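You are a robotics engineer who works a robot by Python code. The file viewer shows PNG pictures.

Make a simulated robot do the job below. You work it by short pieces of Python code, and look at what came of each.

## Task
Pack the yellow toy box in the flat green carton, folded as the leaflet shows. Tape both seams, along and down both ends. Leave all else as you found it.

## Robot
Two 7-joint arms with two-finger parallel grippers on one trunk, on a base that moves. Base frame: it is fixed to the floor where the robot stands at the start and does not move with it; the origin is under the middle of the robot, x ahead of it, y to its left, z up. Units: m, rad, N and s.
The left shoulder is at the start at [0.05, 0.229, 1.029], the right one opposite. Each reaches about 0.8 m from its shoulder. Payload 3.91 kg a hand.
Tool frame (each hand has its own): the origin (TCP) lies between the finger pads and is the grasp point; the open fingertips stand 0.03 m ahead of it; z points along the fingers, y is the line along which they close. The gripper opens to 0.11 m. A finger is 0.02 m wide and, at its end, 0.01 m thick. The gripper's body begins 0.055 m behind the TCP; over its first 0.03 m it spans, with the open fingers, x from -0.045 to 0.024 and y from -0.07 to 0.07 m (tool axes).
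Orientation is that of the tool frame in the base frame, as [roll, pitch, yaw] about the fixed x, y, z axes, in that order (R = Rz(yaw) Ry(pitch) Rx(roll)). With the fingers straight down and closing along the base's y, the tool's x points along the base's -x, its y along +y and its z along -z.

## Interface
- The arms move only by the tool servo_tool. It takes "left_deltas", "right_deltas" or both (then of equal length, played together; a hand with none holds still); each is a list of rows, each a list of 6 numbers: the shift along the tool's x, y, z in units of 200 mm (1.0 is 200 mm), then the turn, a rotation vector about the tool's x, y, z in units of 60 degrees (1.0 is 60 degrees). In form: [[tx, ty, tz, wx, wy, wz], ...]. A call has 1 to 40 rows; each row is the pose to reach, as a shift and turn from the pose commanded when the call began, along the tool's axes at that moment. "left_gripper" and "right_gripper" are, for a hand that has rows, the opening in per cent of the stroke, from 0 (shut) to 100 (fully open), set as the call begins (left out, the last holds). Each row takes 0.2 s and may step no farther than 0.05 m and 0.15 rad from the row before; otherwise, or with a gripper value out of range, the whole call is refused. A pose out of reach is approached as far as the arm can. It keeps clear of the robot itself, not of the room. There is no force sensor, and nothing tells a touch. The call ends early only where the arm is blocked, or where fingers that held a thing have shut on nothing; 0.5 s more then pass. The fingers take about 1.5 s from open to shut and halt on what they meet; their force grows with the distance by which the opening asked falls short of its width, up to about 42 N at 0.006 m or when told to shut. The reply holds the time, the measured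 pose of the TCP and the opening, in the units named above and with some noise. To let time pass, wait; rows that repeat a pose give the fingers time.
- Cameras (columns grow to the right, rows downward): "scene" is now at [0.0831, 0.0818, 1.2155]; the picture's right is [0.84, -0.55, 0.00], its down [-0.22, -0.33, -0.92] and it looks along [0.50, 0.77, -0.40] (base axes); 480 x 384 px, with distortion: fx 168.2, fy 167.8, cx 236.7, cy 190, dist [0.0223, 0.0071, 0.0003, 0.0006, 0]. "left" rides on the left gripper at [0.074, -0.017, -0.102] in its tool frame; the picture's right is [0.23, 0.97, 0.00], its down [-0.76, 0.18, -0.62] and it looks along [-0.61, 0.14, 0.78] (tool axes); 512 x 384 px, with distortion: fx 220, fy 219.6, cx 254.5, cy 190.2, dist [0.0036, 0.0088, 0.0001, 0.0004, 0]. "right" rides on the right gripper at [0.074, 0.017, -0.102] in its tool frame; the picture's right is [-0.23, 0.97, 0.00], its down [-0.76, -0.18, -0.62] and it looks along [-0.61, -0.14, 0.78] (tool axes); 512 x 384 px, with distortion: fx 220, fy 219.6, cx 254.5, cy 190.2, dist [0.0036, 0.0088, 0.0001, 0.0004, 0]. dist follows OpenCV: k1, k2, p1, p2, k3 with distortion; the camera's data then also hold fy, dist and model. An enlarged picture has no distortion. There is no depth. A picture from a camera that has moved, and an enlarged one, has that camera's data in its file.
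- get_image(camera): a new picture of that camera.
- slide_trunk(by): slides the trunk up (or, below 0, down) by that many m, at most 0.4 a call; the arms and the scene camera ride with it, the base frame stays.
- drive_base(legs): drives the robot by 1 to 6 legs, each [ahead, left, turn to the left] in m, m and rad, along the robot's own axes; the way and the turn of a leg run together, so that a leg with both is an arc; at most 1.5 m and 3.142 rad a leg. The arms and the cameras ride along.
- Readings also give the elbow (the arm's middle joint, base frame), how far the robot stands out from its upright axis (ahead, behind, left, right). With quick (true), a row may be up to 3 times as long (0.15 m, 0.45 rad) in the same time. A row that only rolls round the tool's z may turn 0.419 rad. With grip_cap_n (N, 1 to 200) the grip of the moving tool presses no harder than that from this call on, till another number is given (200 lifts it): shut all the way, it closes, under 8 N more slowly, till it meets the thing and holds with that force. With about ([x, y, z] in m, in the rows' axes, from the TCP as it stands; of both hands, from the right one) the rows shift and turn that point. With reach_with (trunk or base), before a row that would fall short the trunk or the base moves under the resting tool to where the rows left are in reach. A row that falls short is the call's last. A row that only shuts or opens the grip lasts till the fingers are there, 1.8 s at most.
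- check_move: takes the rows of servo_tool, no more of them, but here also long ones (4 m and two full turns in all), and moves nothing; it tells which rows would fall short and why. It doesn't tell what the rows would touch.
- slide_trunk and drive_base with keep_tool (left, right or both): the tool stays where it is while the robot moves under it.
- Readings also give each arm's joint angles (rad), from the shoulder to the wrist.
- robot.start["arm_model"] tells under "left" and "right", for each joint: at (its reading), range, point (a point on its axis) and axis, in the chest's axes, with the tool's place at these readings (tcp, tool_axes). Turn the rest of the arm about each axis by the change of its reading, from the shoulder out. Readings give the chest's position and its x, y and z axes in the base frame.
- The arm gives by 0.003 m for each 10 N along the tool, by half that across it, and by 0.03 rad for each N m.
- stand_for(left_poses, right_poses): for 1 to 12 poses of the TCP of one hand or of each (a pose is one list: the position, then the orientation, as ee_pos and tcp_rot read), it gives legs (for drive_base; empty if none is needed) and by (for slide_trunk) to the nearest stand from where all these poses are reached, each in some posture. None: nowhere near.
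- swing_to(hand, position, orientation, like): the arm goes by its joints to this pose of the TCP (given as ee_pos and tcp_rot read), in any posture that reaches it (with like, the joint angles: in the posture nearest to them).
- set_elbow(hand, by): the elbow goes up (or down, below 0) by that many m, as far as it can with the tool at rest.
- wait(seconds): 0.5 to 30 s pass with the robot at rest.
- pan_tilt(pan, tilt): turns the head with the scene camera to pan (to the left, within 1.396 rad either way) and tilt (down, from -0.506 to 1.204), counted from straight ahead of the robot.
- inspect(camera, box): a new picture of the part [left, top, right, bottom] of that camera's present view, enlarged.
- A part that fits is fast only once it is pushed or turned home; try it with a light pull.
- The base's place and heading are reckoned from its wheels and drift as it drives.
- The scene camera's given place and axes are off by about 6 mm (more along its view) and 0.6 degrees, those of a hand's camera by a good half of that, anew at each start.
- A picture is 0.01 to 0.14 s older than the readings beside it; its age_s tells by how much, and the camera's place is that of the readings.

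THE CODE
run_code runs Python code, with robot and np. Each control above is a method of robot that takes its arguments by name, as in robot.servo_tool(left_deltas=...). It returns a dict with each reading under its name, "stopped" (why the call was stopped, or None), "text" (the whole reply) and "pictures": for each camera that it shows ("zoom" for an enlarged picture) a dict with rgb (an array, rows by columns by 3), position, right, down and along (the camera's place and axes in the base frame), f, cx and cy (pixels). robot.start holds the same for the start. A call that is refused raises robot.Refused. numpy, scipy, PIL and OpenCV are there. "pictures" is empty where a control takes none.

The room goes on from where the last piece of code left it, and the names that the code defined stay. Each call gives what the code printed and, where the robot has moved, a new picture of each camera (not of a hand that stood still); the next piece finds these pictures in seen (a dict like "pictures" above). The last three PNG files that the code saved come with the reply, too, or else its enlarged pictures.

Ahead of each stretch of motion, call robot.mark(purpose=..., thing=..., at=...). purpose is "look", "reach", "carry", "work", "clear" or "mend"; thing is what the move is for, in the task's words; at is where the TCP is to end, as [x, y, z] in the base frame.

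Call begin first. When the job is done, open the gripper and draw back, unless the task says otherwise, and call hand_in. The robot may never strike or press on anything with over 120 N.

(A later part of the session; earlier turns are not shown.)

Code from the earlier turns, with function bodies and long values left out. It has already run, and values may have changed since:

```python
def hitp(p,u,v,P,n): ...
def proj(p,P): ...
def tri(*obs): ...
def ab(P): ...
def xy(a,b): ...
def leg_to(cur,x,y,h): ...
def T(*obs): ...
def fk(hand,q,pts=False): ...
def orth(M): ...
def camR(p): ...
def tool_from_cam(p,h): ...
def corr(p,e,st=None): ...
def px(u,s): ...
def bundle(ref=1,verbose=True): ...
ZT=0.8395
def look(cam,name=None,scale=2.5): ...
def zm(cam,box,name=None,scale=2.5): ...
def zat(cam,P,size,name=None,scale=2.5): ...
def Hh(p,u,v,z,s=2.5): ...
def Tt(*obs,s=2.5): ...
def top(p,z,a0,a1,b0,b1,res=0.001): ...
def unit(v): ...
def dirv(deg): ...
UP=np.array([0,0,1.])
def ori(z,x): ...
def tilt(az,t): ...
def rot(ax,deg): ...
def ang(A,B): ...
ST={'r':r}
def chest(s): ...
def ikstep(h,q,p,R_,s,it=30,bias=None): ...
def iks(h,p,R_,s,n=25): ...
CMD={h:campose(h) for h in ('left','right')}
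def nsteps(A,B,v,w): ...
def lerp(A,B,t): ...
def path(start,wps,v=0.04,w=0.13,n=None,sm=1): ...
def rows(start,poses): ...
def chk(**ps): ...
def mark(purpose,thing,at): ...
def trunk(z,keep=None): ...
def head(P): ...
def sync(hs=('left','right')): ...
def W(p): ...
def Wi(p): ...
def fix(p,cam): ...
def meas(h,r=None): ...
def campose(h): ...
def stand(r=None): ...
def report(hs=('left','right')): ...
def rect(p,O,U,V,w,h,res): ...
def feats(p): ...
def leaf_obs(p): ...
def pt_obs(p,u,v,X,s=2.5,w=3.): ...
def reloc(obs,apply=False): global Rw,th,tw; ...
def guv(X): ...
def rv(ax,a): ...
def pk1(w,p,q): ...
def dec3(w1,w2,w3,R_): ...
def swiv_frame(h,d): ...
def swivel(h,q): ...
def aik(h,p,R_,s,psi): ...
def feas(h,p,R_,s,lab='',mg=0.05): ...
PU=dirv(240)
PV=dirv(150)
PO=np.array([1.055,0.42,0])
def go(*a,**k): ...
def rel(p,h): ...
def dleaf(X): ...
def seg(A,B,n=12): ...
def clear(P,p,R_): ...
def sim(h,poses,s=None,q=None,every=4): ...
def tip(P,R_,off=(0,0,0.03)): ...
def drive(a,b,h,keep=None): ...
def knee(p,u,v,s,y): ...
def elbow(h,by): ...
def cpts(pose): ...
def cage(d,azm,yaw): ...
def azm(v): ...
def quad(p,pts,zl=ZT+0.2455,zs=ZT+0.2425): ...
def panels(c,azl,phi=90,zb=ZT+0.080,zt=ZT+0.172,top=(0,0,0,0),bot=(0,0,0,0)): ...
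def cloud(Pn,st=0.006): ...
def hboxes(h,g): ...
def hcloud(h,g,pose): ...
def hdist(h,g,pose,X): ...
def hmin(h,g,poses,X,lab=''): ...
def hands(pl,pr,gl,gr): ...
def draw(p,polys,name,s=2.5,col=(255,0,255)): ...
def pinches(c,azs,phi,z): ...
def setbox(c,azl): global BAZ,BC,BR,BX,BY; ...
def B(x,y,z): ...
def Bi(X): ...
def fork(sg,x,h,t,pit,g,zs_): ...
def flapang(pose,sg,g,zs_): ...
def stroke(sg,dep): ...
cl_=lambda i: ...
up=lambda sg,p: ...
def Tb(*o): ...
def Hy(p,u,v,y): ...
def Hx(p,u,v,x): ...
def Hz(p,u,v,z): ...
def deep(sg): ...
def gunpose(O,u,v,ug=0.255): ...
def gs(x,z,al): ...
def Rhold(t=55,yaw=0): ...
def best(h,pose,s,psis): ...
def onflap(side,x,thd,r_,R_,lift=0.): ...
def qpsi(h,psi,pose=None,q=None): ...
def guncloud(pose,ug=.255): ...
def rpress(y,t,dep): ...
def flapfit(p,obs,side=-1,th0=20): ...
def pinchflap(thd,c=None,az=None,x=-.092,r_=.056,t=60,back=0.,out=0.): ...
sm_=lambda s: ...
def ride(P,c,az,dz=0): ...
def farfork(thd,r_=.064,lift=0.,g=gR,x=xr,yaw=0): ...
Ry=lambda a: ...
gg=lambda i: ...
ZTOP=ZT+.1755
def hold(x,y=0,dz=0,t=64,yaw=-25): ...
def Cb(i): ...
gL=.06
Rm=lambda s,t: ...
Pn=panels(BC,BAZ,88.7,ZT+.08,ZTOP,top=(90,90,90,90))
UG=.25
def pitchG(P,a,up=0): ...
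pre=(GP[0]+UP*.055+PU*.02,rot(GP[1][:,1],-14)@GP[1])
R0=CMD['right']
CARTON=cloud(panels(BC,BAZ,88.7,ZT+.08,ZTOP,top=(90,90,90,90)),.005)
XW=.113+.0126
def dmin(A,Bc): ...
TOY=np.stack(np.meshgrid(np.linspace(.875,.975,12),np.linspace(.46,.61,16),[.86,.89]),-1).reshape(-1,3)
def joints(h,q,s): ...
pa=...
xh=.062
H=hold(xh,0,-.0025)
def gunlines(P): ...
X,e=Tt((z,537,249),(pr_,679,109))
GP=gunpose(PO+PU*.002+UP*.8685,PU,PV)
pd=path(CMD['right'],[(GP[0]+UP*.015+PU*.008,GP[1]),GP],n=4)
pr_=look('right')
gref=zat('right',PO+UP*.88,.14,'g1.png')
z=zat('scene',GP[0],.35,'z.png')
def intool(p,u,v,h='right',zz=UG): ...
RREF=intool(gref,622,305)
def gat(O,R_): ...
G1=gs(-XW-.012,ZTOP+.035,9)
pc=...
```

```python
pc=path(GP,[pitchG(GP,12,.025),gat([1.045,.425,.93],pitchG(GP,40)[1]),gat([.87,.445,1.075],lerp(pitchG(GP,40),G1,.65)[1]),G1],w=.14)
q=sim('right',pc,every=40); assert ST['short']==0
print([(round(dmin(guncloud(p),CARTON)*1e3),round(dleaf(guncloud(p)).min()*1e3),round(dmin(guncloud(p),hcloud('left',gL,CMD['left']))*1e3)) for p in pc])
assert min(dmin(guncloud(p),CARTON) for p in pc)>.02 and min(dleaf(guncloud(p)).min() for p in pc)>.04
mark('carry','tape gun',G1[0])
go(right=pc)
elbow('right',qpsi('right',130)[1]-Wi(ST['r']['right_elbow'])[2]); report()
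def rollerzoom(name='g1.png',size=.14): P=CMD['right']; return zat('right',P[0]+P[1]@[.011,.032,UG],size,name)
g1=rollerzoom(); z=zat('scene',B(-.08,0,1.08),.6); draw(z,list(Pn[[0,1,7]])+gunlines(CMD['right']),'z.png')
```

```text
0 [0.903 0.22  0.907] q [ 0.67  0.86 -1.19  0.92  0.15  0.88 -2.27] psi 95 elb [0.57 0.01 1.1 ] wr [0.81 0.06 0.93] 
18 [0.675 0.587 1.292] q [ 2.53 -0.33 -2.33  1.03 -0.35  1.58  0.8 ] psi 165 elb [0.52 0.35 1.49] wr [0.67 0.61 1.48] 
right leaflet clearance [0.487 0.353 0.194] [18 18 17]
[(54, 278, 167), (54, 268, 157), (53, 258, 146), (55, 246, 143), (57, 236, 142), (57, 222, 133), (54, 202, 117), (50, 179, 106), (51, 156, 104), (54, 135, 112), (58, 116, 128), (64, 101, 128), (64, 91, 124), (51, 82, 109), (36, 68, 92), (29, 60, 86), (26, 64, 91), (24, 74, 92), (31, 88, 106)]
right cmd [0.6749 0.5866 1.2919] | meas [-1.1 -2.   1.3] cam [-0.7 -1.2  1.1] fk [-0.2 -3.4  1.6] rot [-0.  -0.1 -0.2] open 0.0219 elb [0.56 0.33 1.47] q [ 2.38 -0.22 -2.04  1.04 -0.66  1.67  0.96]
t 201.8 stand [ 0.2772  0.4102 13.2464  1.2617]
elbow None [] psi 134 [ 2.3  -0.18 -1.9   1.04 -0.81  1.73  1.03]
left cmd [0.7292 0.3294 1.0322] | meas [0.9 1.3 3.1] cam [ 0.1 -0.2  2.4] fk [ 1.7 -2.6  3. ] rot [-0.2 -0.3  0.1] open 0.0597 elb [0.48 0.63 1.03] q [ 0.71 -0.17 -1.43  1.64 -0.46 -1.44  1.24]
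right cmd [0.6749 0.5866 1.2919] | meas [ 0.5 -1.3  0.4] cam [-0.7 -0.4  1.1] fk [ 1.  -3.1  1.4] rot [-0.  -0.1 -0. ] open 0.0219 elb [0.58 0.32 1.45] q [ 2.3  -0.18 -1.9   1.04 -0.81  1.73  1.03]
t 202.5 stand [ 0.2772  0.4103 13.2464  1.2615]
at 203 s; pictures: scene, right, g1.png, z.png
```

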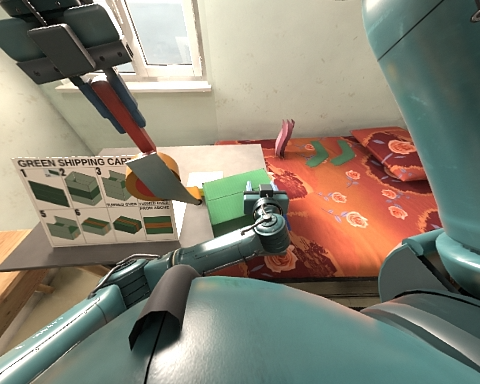

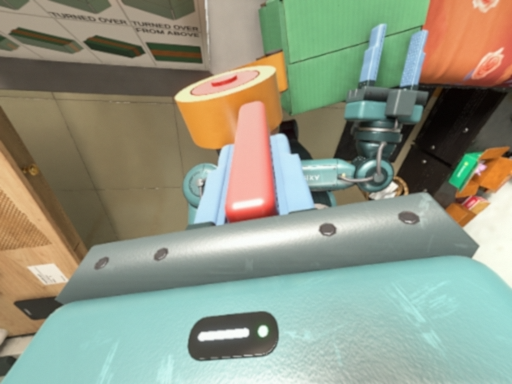

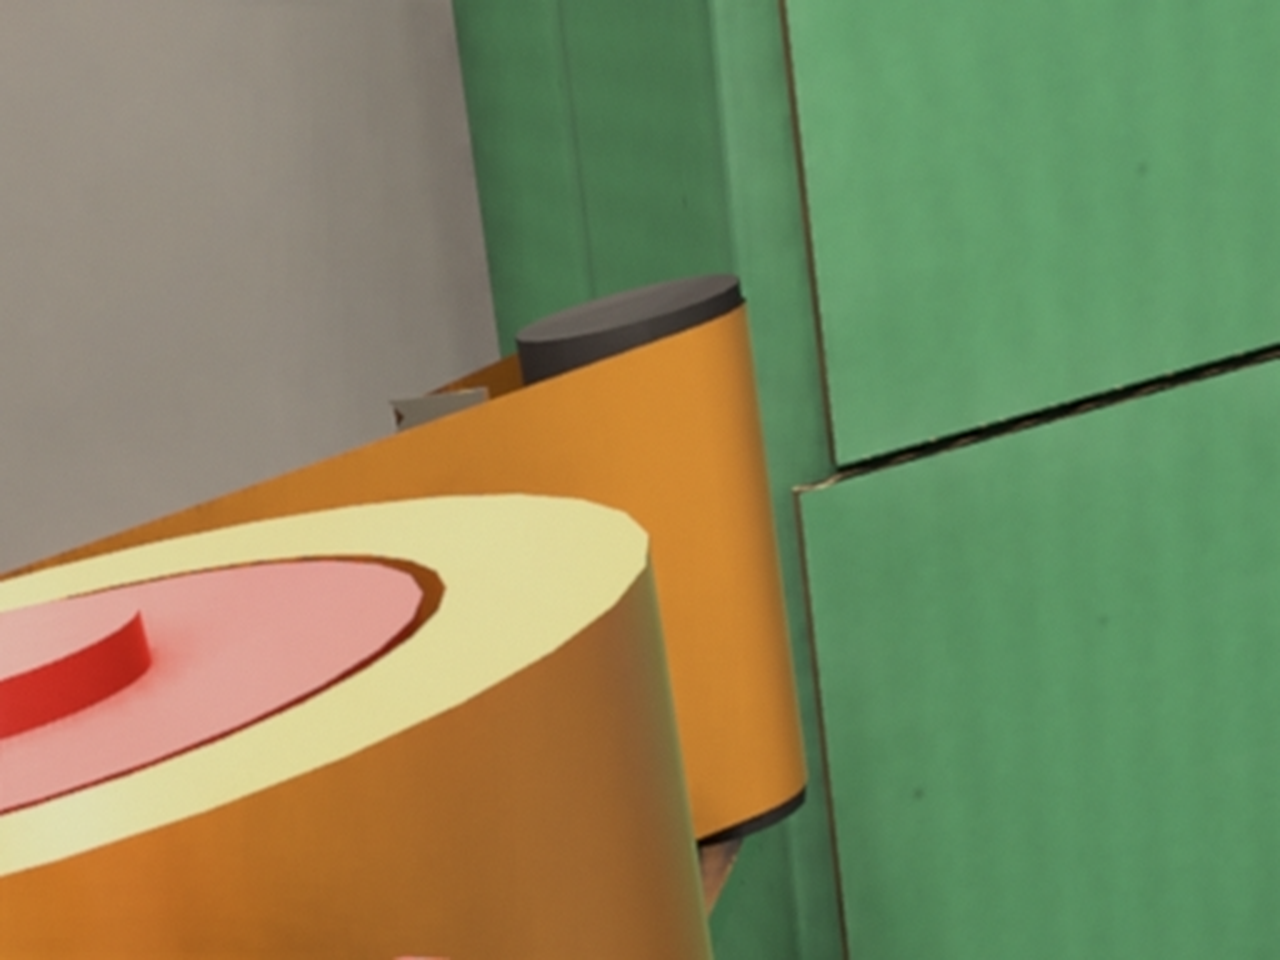

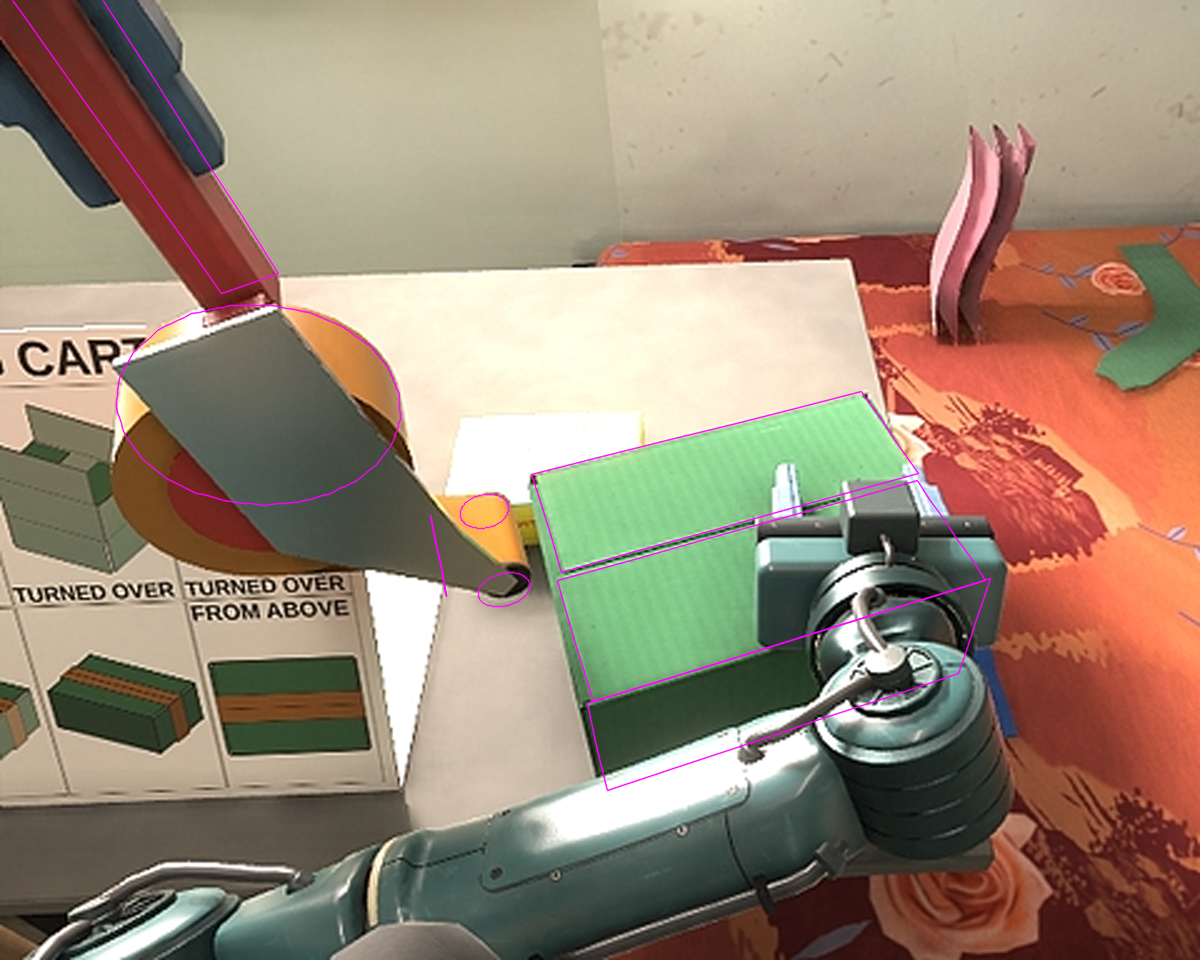

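```python
print('roller in tool',intool(g1,628,310))
q=rel(g1,'right')
for lab,u,v,zz in (('near corner',797,492,ZTOP),('far corner',837,464,ZTOP),('seam',1275,353,ZTOP),('wall top far',710,5,ZTOP-.005),('wall top near',808,955,ZTOP-.005),('wall crease',560,5,ZT+.083),('foot',455,5,ZT+.004)):
    print(lab,Bi(Hh(q,u,v,zz)).round(4),Bi(Hh(g1,u,v,zz)).round(4))
z2=zat('scene',B(-.12,0,1.02),.16,'z.png'); pr_=look('right'); draw(rel(pr_,'right'),Pn[[1,7,9,11]],'r.png')
g2=zat('right',B(.07,0,ZTOP),.14,'g2.png')
```

```text
roller in tool [0.0272 0.0326 0.25  ]
near corner [-0.1127 -0.0009  1.015 ] [-0.1119 -0.0014  1.015 ]
far corner [-0.1075  0.0008  1.015 ] [-0.1066  0.0003  1.015 ]
seam [-0.053 -0.001  1.015] [-0.0519 -0.0015  1.015 ]
wall top far [-0.1145  0.0482  1.01  ] [-0.1136  0.0479  1.01  ]
wall top near [-0.1176 -0.0565  1.01  ] [-0.1168 -0.0572  1.01  ]
wall crease [-0.1137  0.0473  0.9225] [-0.1127  0.0471  0.9225]
foot [-0.1144  0.0468  0.8435] [-0.1133  0.0468  0.8435]
at 203 s; pictures: z.png, r.png, g2.png
```

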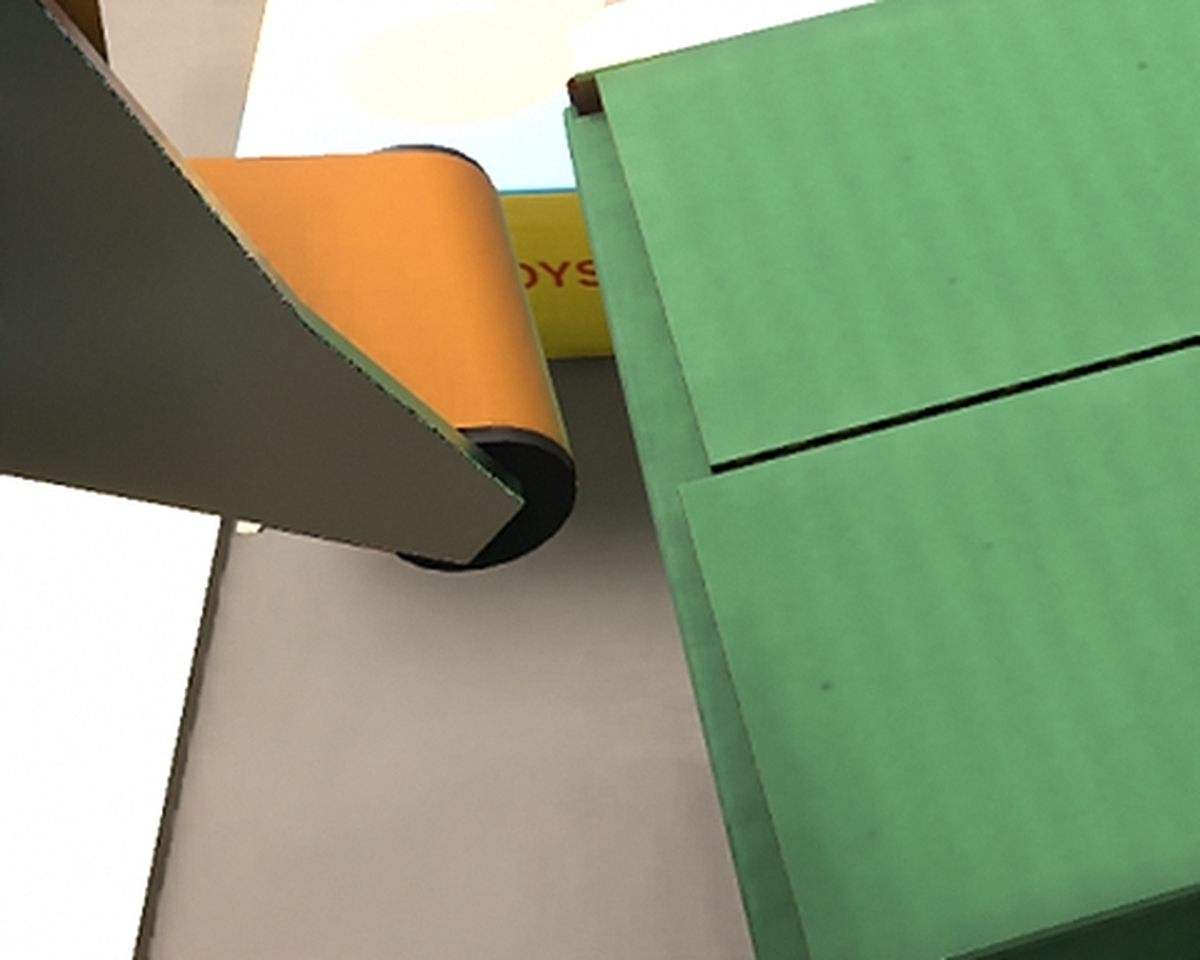

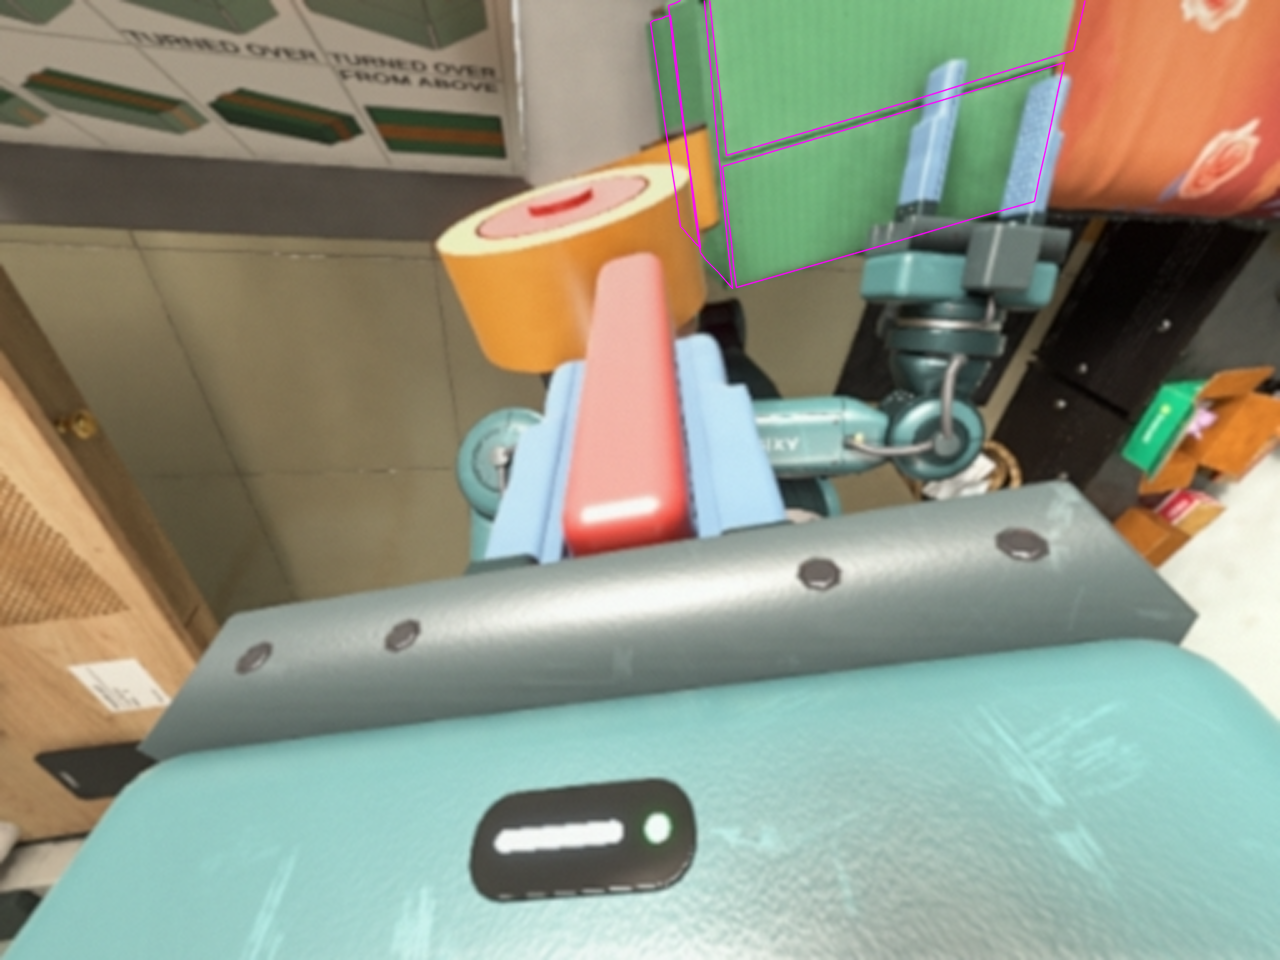

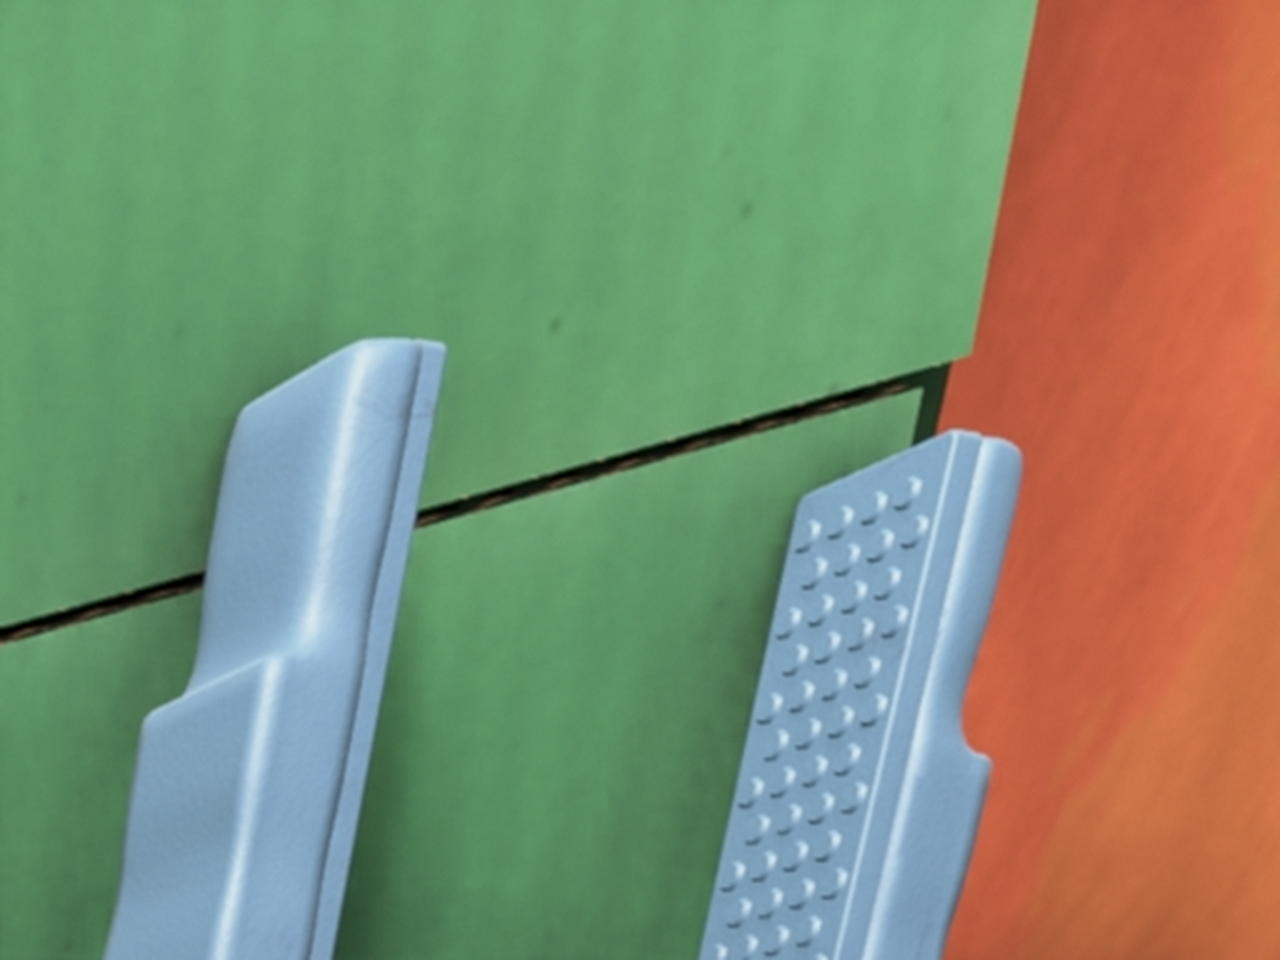

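```python
print('seam right end',Bi(Hh(rel(g2,'right'),945,368,ZTOP)))
setbox(B(-.0015,-.001,0),BAZ-.5); RR=.0126; XE=.114
def gt(x,z,al,yaw=0,y=0): return gat(B(x,y,z),rot(UP,yaw)@gs(0,0,al)[1])
p1=path(CMD['right'],[gt(-XE-RR-.012,ZTOP-.055,11,-1.8),gt(-XE-RR-.002,ZTOP-.055,11,-1.8)],n=5)+[gt(-XE-RR+.008,ZTOP-.055,11,-1.8)]
sim('right',p1,every=9); assert ST['short']==0
mark('work','tape on the bottom seam',gt(XE+RR,ZTOP-.07,-52)[0])
go(right=p1)
g1=rollerzoom(); z2=zat('scene',B(-.13,0,.98),.2,'z.png')
```

```text
seam right end [ 0.1026 -0.0021  1.015 ]
0 [0.675 0.589 1.271] q [ 2.27 -0.2  -1.92  1.06 -0.82  1.69  1.06] psi 134 elb [0.59 0.33 1.45] wr [0.67 0.62 1.46] 
5 [0.681 0.579 1.199] q [ 2.2  -0.17 -2.    1.22 -0.87  1.54  1.15] psi 134 elb [0.61 0.32 1.43] wr [0.67 0.61 1.39] 
right leaflet clearance [0.414 0.266 0.134] [4 5 4]
right cmd [0.6806 0.5788 1.1993] | meas [0.9 1.1 1. ] cam [0.  0.4 0.1] fk [ 2.1 -2.9  0.6] rot [ 0.9  0.3 -0.1] open 0.0219 elb [0.61 0.32 1.43] q [ 2.19 -0.14 -1.98  1.24 -0.88  1.54  1.15]
t 204.2 stand [ 0.2772  0.4103 13.2464  1.2614]
at 204 s; pictures: scene, right, g1.png, z.png
```

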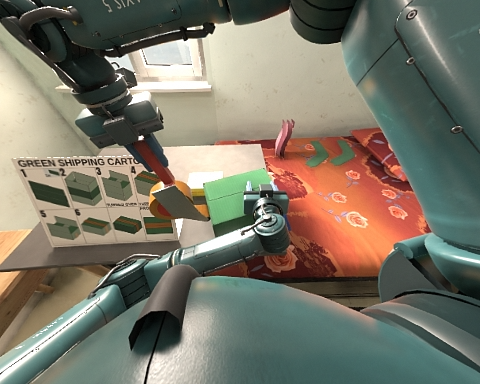

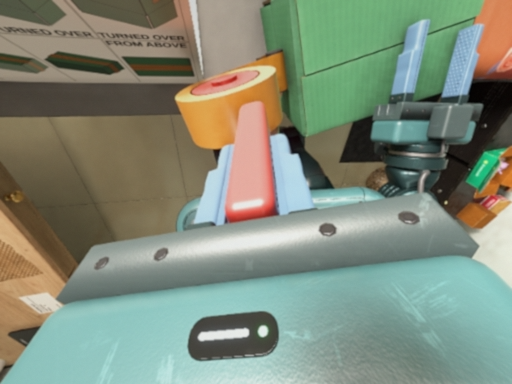

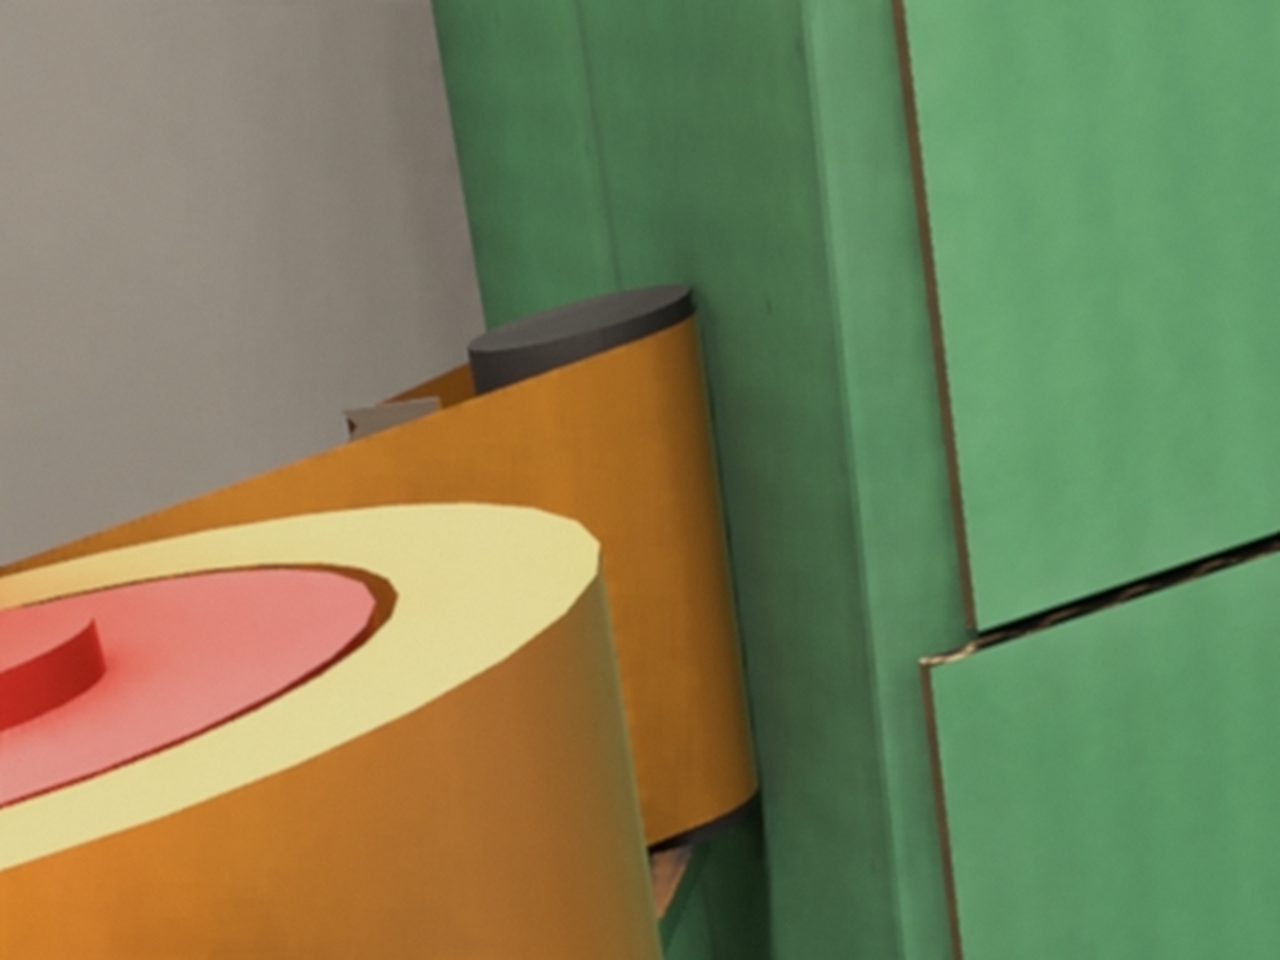

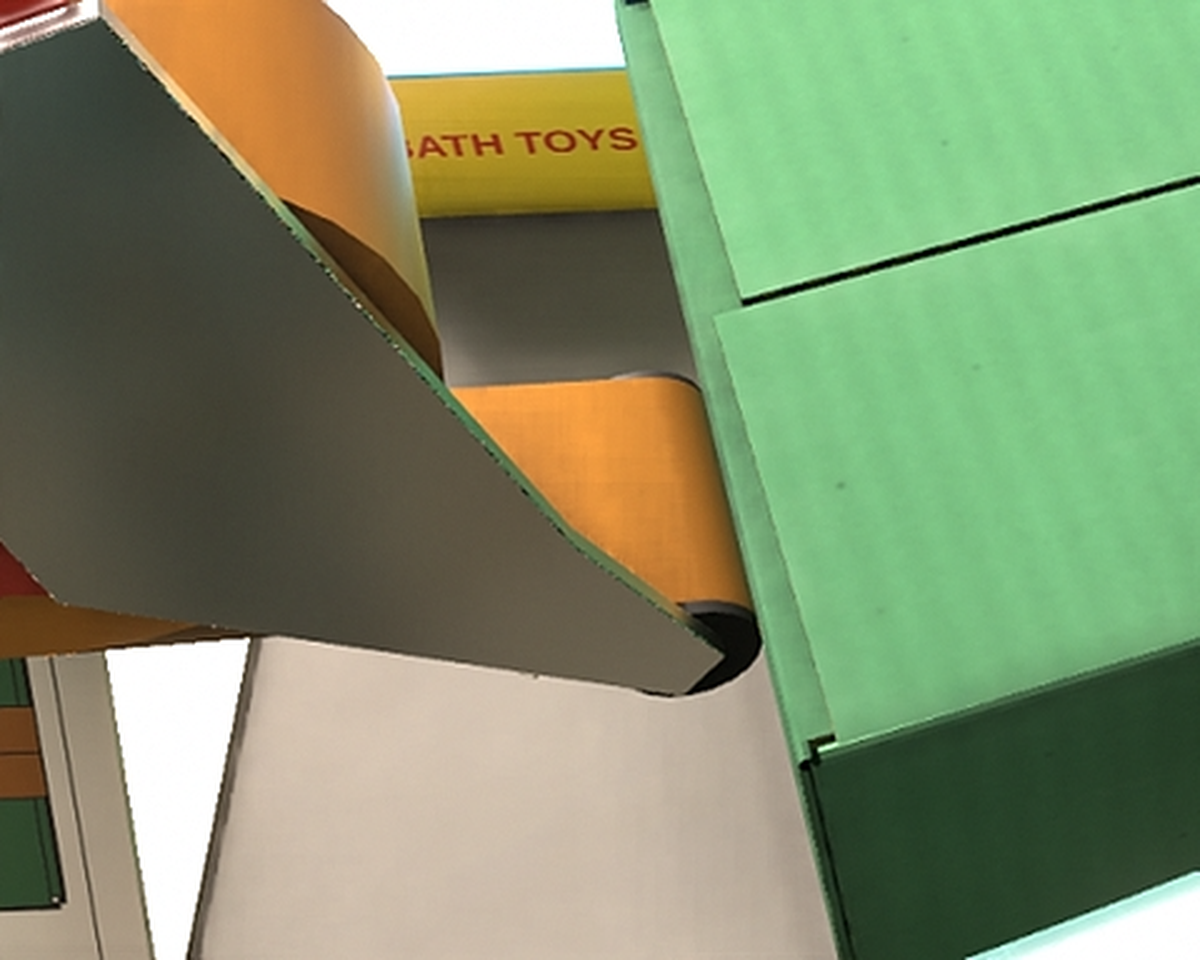

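```python
go(right=[gt(-XE-RR+.012,ZTOP-.053,11,-1.8),gt(-XE-RR+.012,ZTOP-.04,11,-1.8),gt(-XE-RR+.012,ZTOP-.026,11,-1.8),gt(-XE-RR+.012,ZTOP-.012,11,-1.8)]); report(['left'])
g1=rollerzoom(); z2=zat('scene',B(-.13,0,.98),.2,'z.png')
```

```text
right cmd [0.6818 0.5749 1.2423] | meas [-0.2 -0.9  0.6] cam [ 0.5 -0.5  2.1] fk [ 2.3 -4.2  1.2] rot [ 1.   0.3 -0. ] open 0.0219 elb [0.6  0.31 1.45] q [ 2.24 -0.13 -1.94  1.18 -0.86  1.63  1.11]
t 205.5 stand [ 0.2772  0.4103 13.2464  1.2615]
left cmd [0.7292 0.3294 1.0322] | meas [-1.4  0.8  1.7] cam [-0.3  0.1  2.4] fk [ 1.7 -2.6  3. ] rot [-0.2 -0.3  0.1] open 0.0597 elb [0.48 0.63 1.03] q [ 0.71 -0.17 -1.43  1.64 -0.46 -1.44  1.24]
t 205.5 stand [ 0.2772  0.4103 13.2464  1.2615]
at 205 s; pictures: scene, right, g1.png, z.png
```

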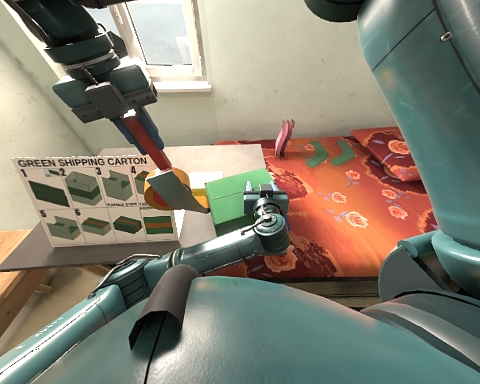

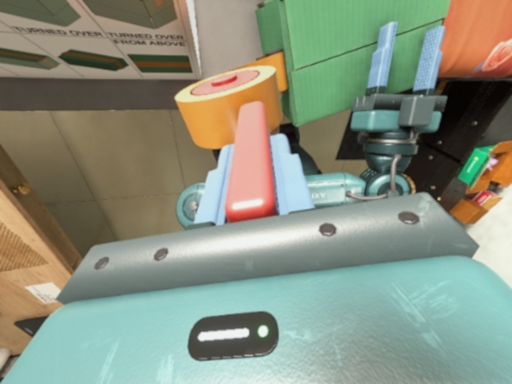

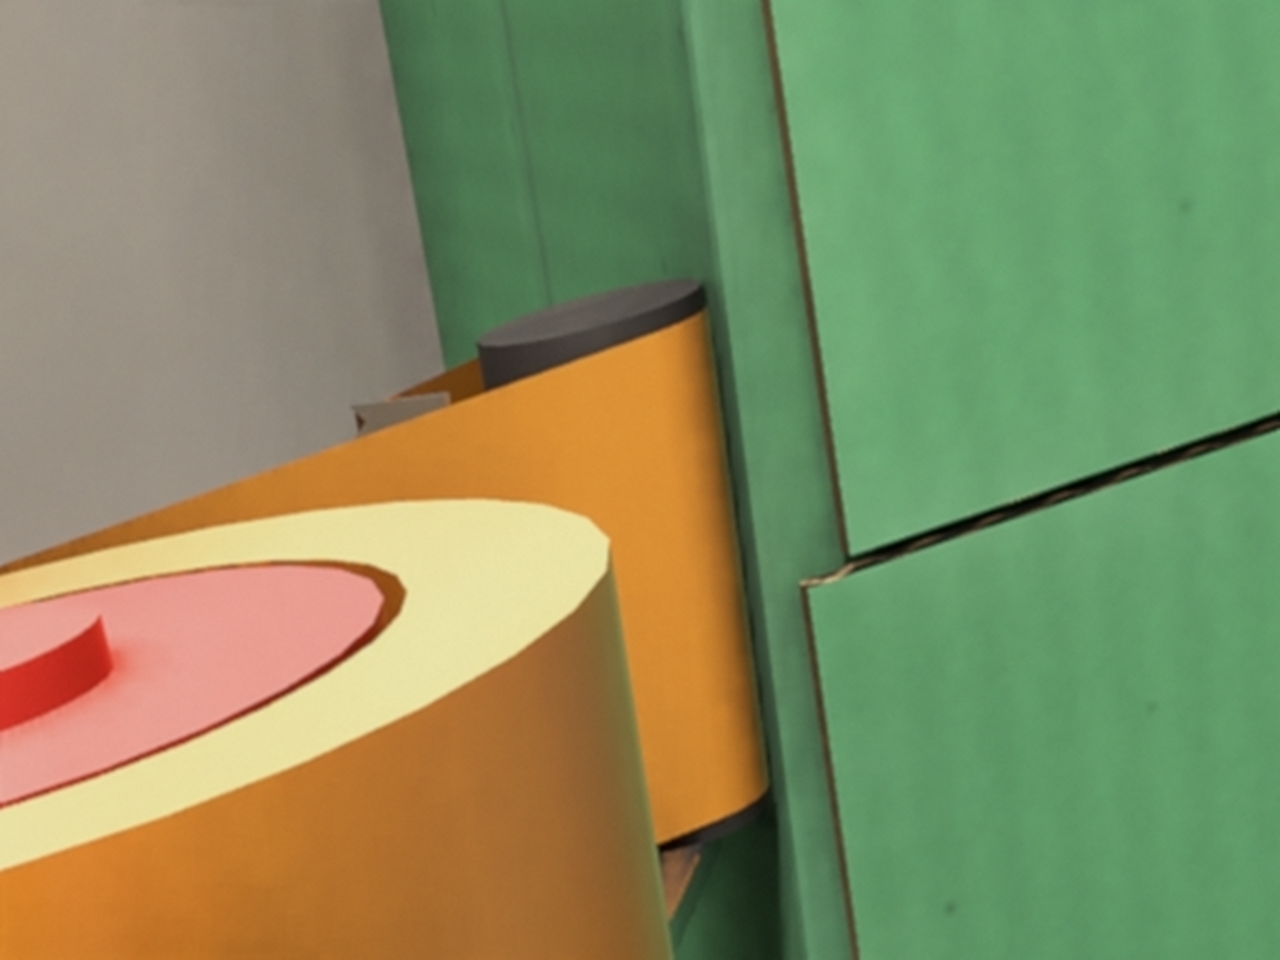

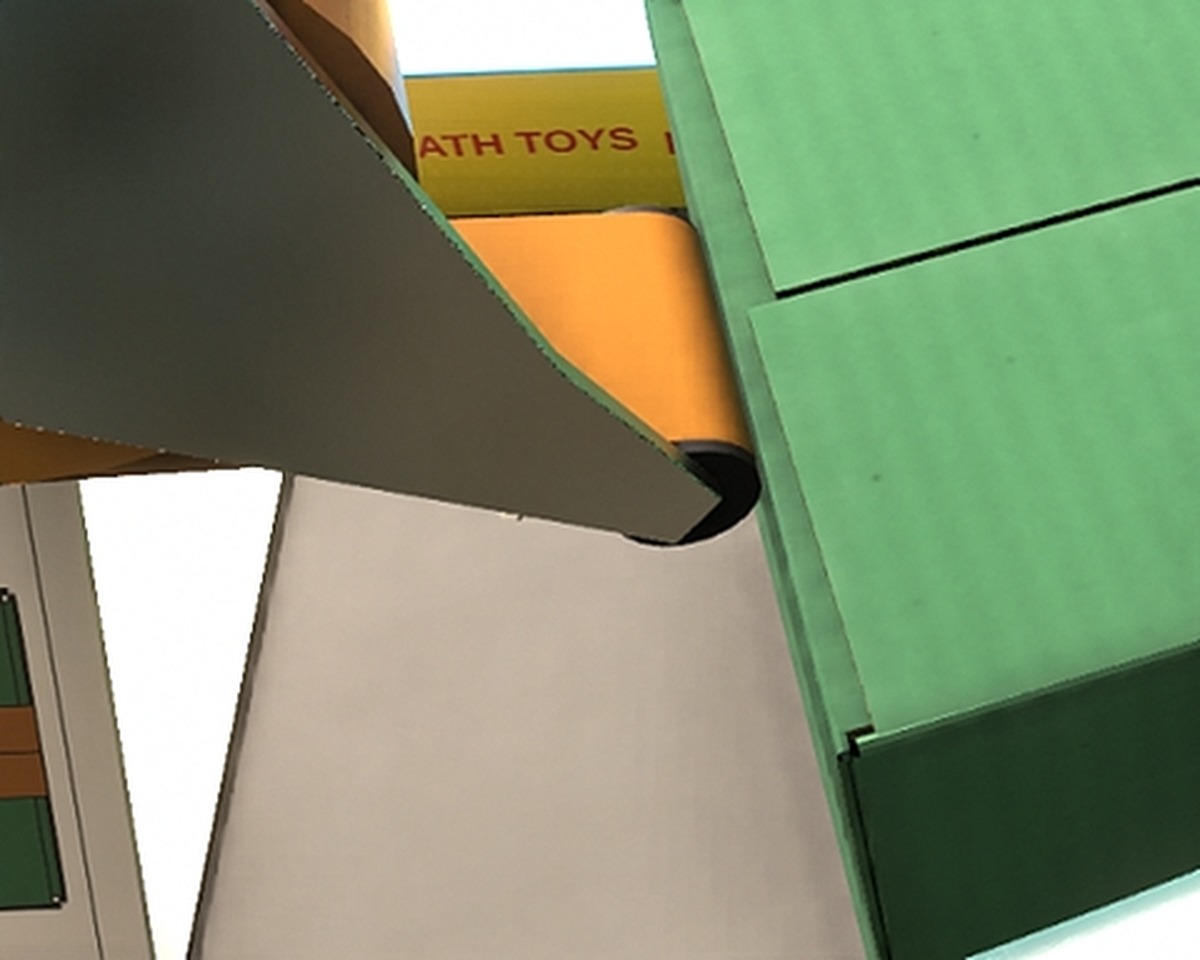

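```python
g2o=g2; g2=zat('right',B(.07,0,ZTOP),.16,'g2.png')
print('near corner',Tb((g1,808,588),(z2,750,310)),'far corner',Tb((g1,851,556),(z2,779,291)))
q=rel(g1,'right')
for lab,u,v,zz in (('wall top far',683,5,ZTOP-.005),('wall top near',806,955,ZTOP-.005),('wall crease',503,5,ZT+.083),('foot',380,5,ZT+.004)):
    print(lab,Bi(Hh(g1,u,v,zz)).round(4))
print('before: finger',Bi(Hh(g2o,800,500,ZTOP)).round(4),'flap corner',Bi(Hh(g2o,922,388,ZTOP)).round(4))
pl_=look('left'); Pn=panels(BC,BAZ,88.2,ZT+.08,ZTOP,top=(90,90,90,90)); draw(pl_,Pn[[0,1,2]],'l.png')
P=CMD['right']; g3=zat('right',P[0]+P[1]@[.026,.02,UG],.07,'g1.png')
```

```text
near corner (array([-0.1006, -0.002 ,  0.1758]), 0.0005) far corner (array([-0.0955, -0.0002,  0.1763]), 0.0006)
wall top far [-0.1037  0.0512  1.01  ]
wall top near [-0.1062 -0.0418  1.01  ]
wall crease [-0.1027  0.0507  0.9225]
foot [-0.1037  0.0506  0.8435]
before: finger [ 0.0916 -0.0097  1.015 ] flap corner [ 0.1036 -0.0021  1.015 ]
at 205 s; pictures: g2.png, l.png, g1.png
```

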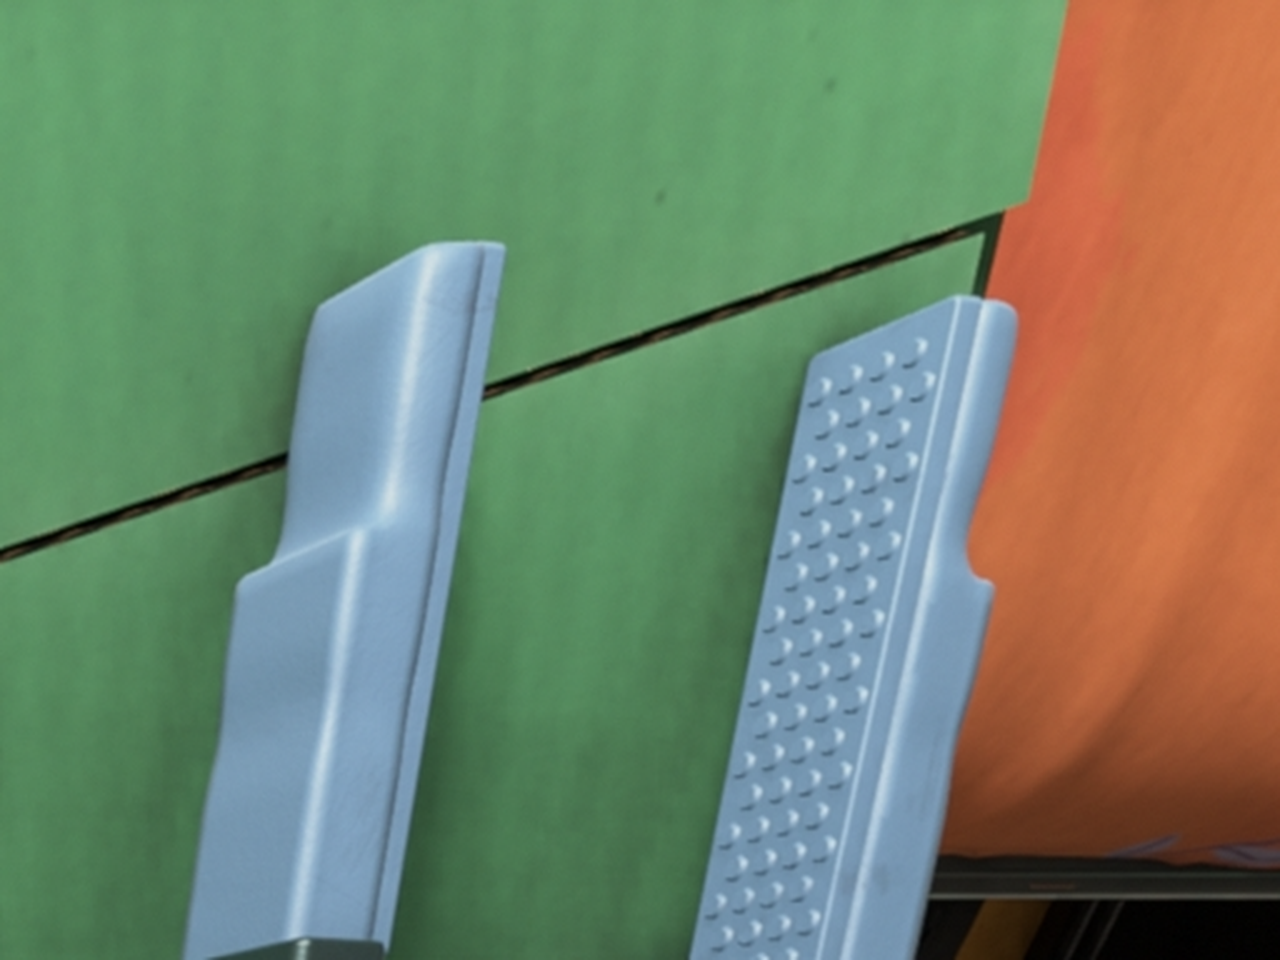

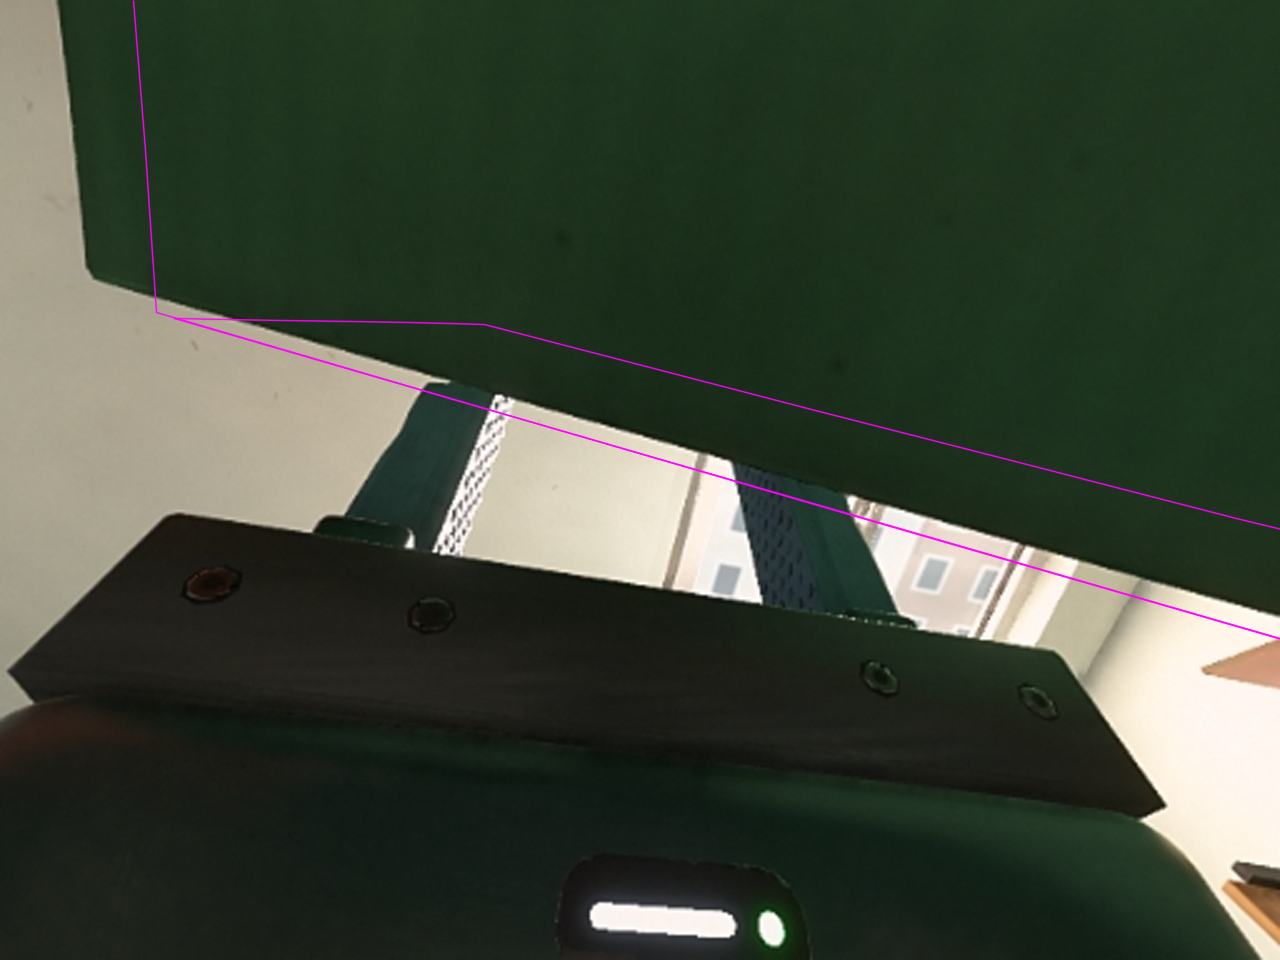

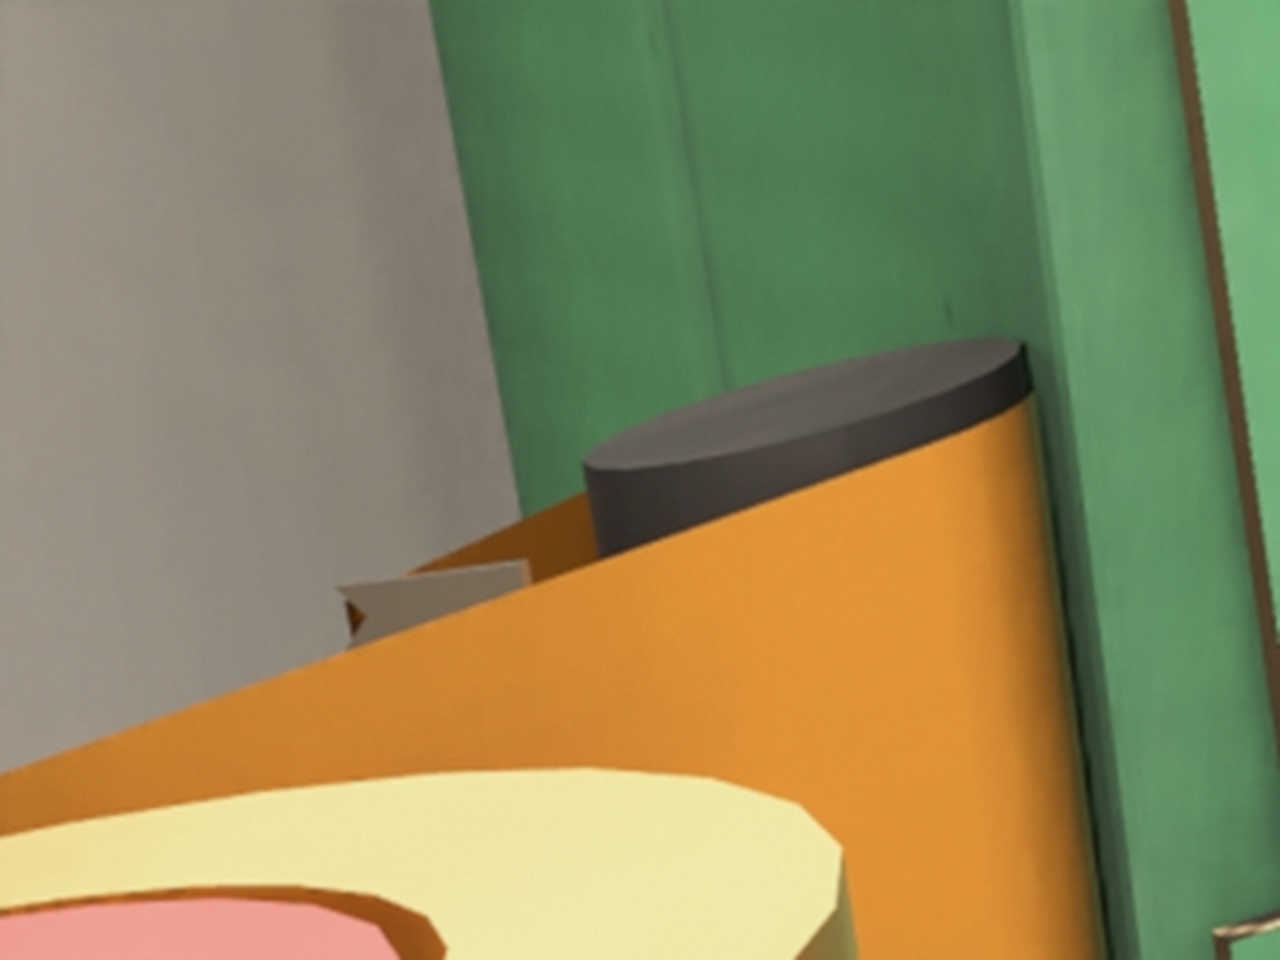

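```python
print('roller in tool',intool(g1,591,314), intool(g3,804,405))
cp=campose('right'); rt=intool(g1,591,314); print('roller centre',Bi(cp[0]+cp[1]@(rt-[.0272,0,0]))-[0,0,ZT], 'cmd',Bi(CMD['right'][0]+CMD['right'][1]@[0,.032,UG])-[0,0,ZT])
print('direct',Bi(Hh(g1,591,314,ZTOP-.012)), 'scene near end',Hy(z2,688,497,-.0275))
z3=zat('scene',B(-.106,0,ZTOP-.045),.12,'z.png')
print(proj(z3,np.array([B(-.105,-.024,ZTOP-.055),B(-.105,-.024,ZTOP-.02),B(-.105,.024,ZTOP-.055)]))*2.5)
print(ST['r']['text'])
```

```text
roller in tool [0.0273 0.0328 0.25  ] [0.0273 0.0328 0.25  ]
roller centre [-0.1175  0.0004  0.1643] cmd [-0.1146 -0.      0.1635]
direct [-0.1165  0.0275  1.003 ] scene near end [-0.1171 -0.0275  0.1669]
[[677.6654 723.5186]
 [633.5586 520.959 ]
 [569.8147 353.541 ]]
time: 205.5
left_ee_pos: [0.5306, 0.6037, 1.0339]
left_tcp_rot: [-3.136, 1.227, -2.763]
left_opening: 0.0597
left_joint angles: [0.712, -0.166, -1.428, 1.635, -0.464, -1.443, 1.239]
left_elbow: [0.1872, 0.7737, 1.0317]
right_ee_pos: [0.388, 0.8068, 1.2429]
right_tcp_rot: [2.968, 0.001, 0.68]
right_opening: 0.0219
right_joint angles: [2.243, -0.129, -1.944, 1.18, -0.855, 1.628, 1.112]
right_elbow: [0.421, 0.5359, 1.448]
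right joints allow a turn about the tool's z of: [2.094, -4.189]
trunk travel left (down, up): [-0.481, 0.022]
robot x, y, heading: [0.087, 0.491, 0.656]
stands out: [0.533, 0.295, 0.295, 0.295]
chest position: [0.0843, 0.4941, 1.2615]
chest axes: [[0.7932, 0.609, 0.0001], [-0.609, 0.7932, -0.0005], [-0.0004, 0.0003, 1.0]]
head pan, tilt: [-0.276, 0.838]
at 205 s; pictures: z.png
```

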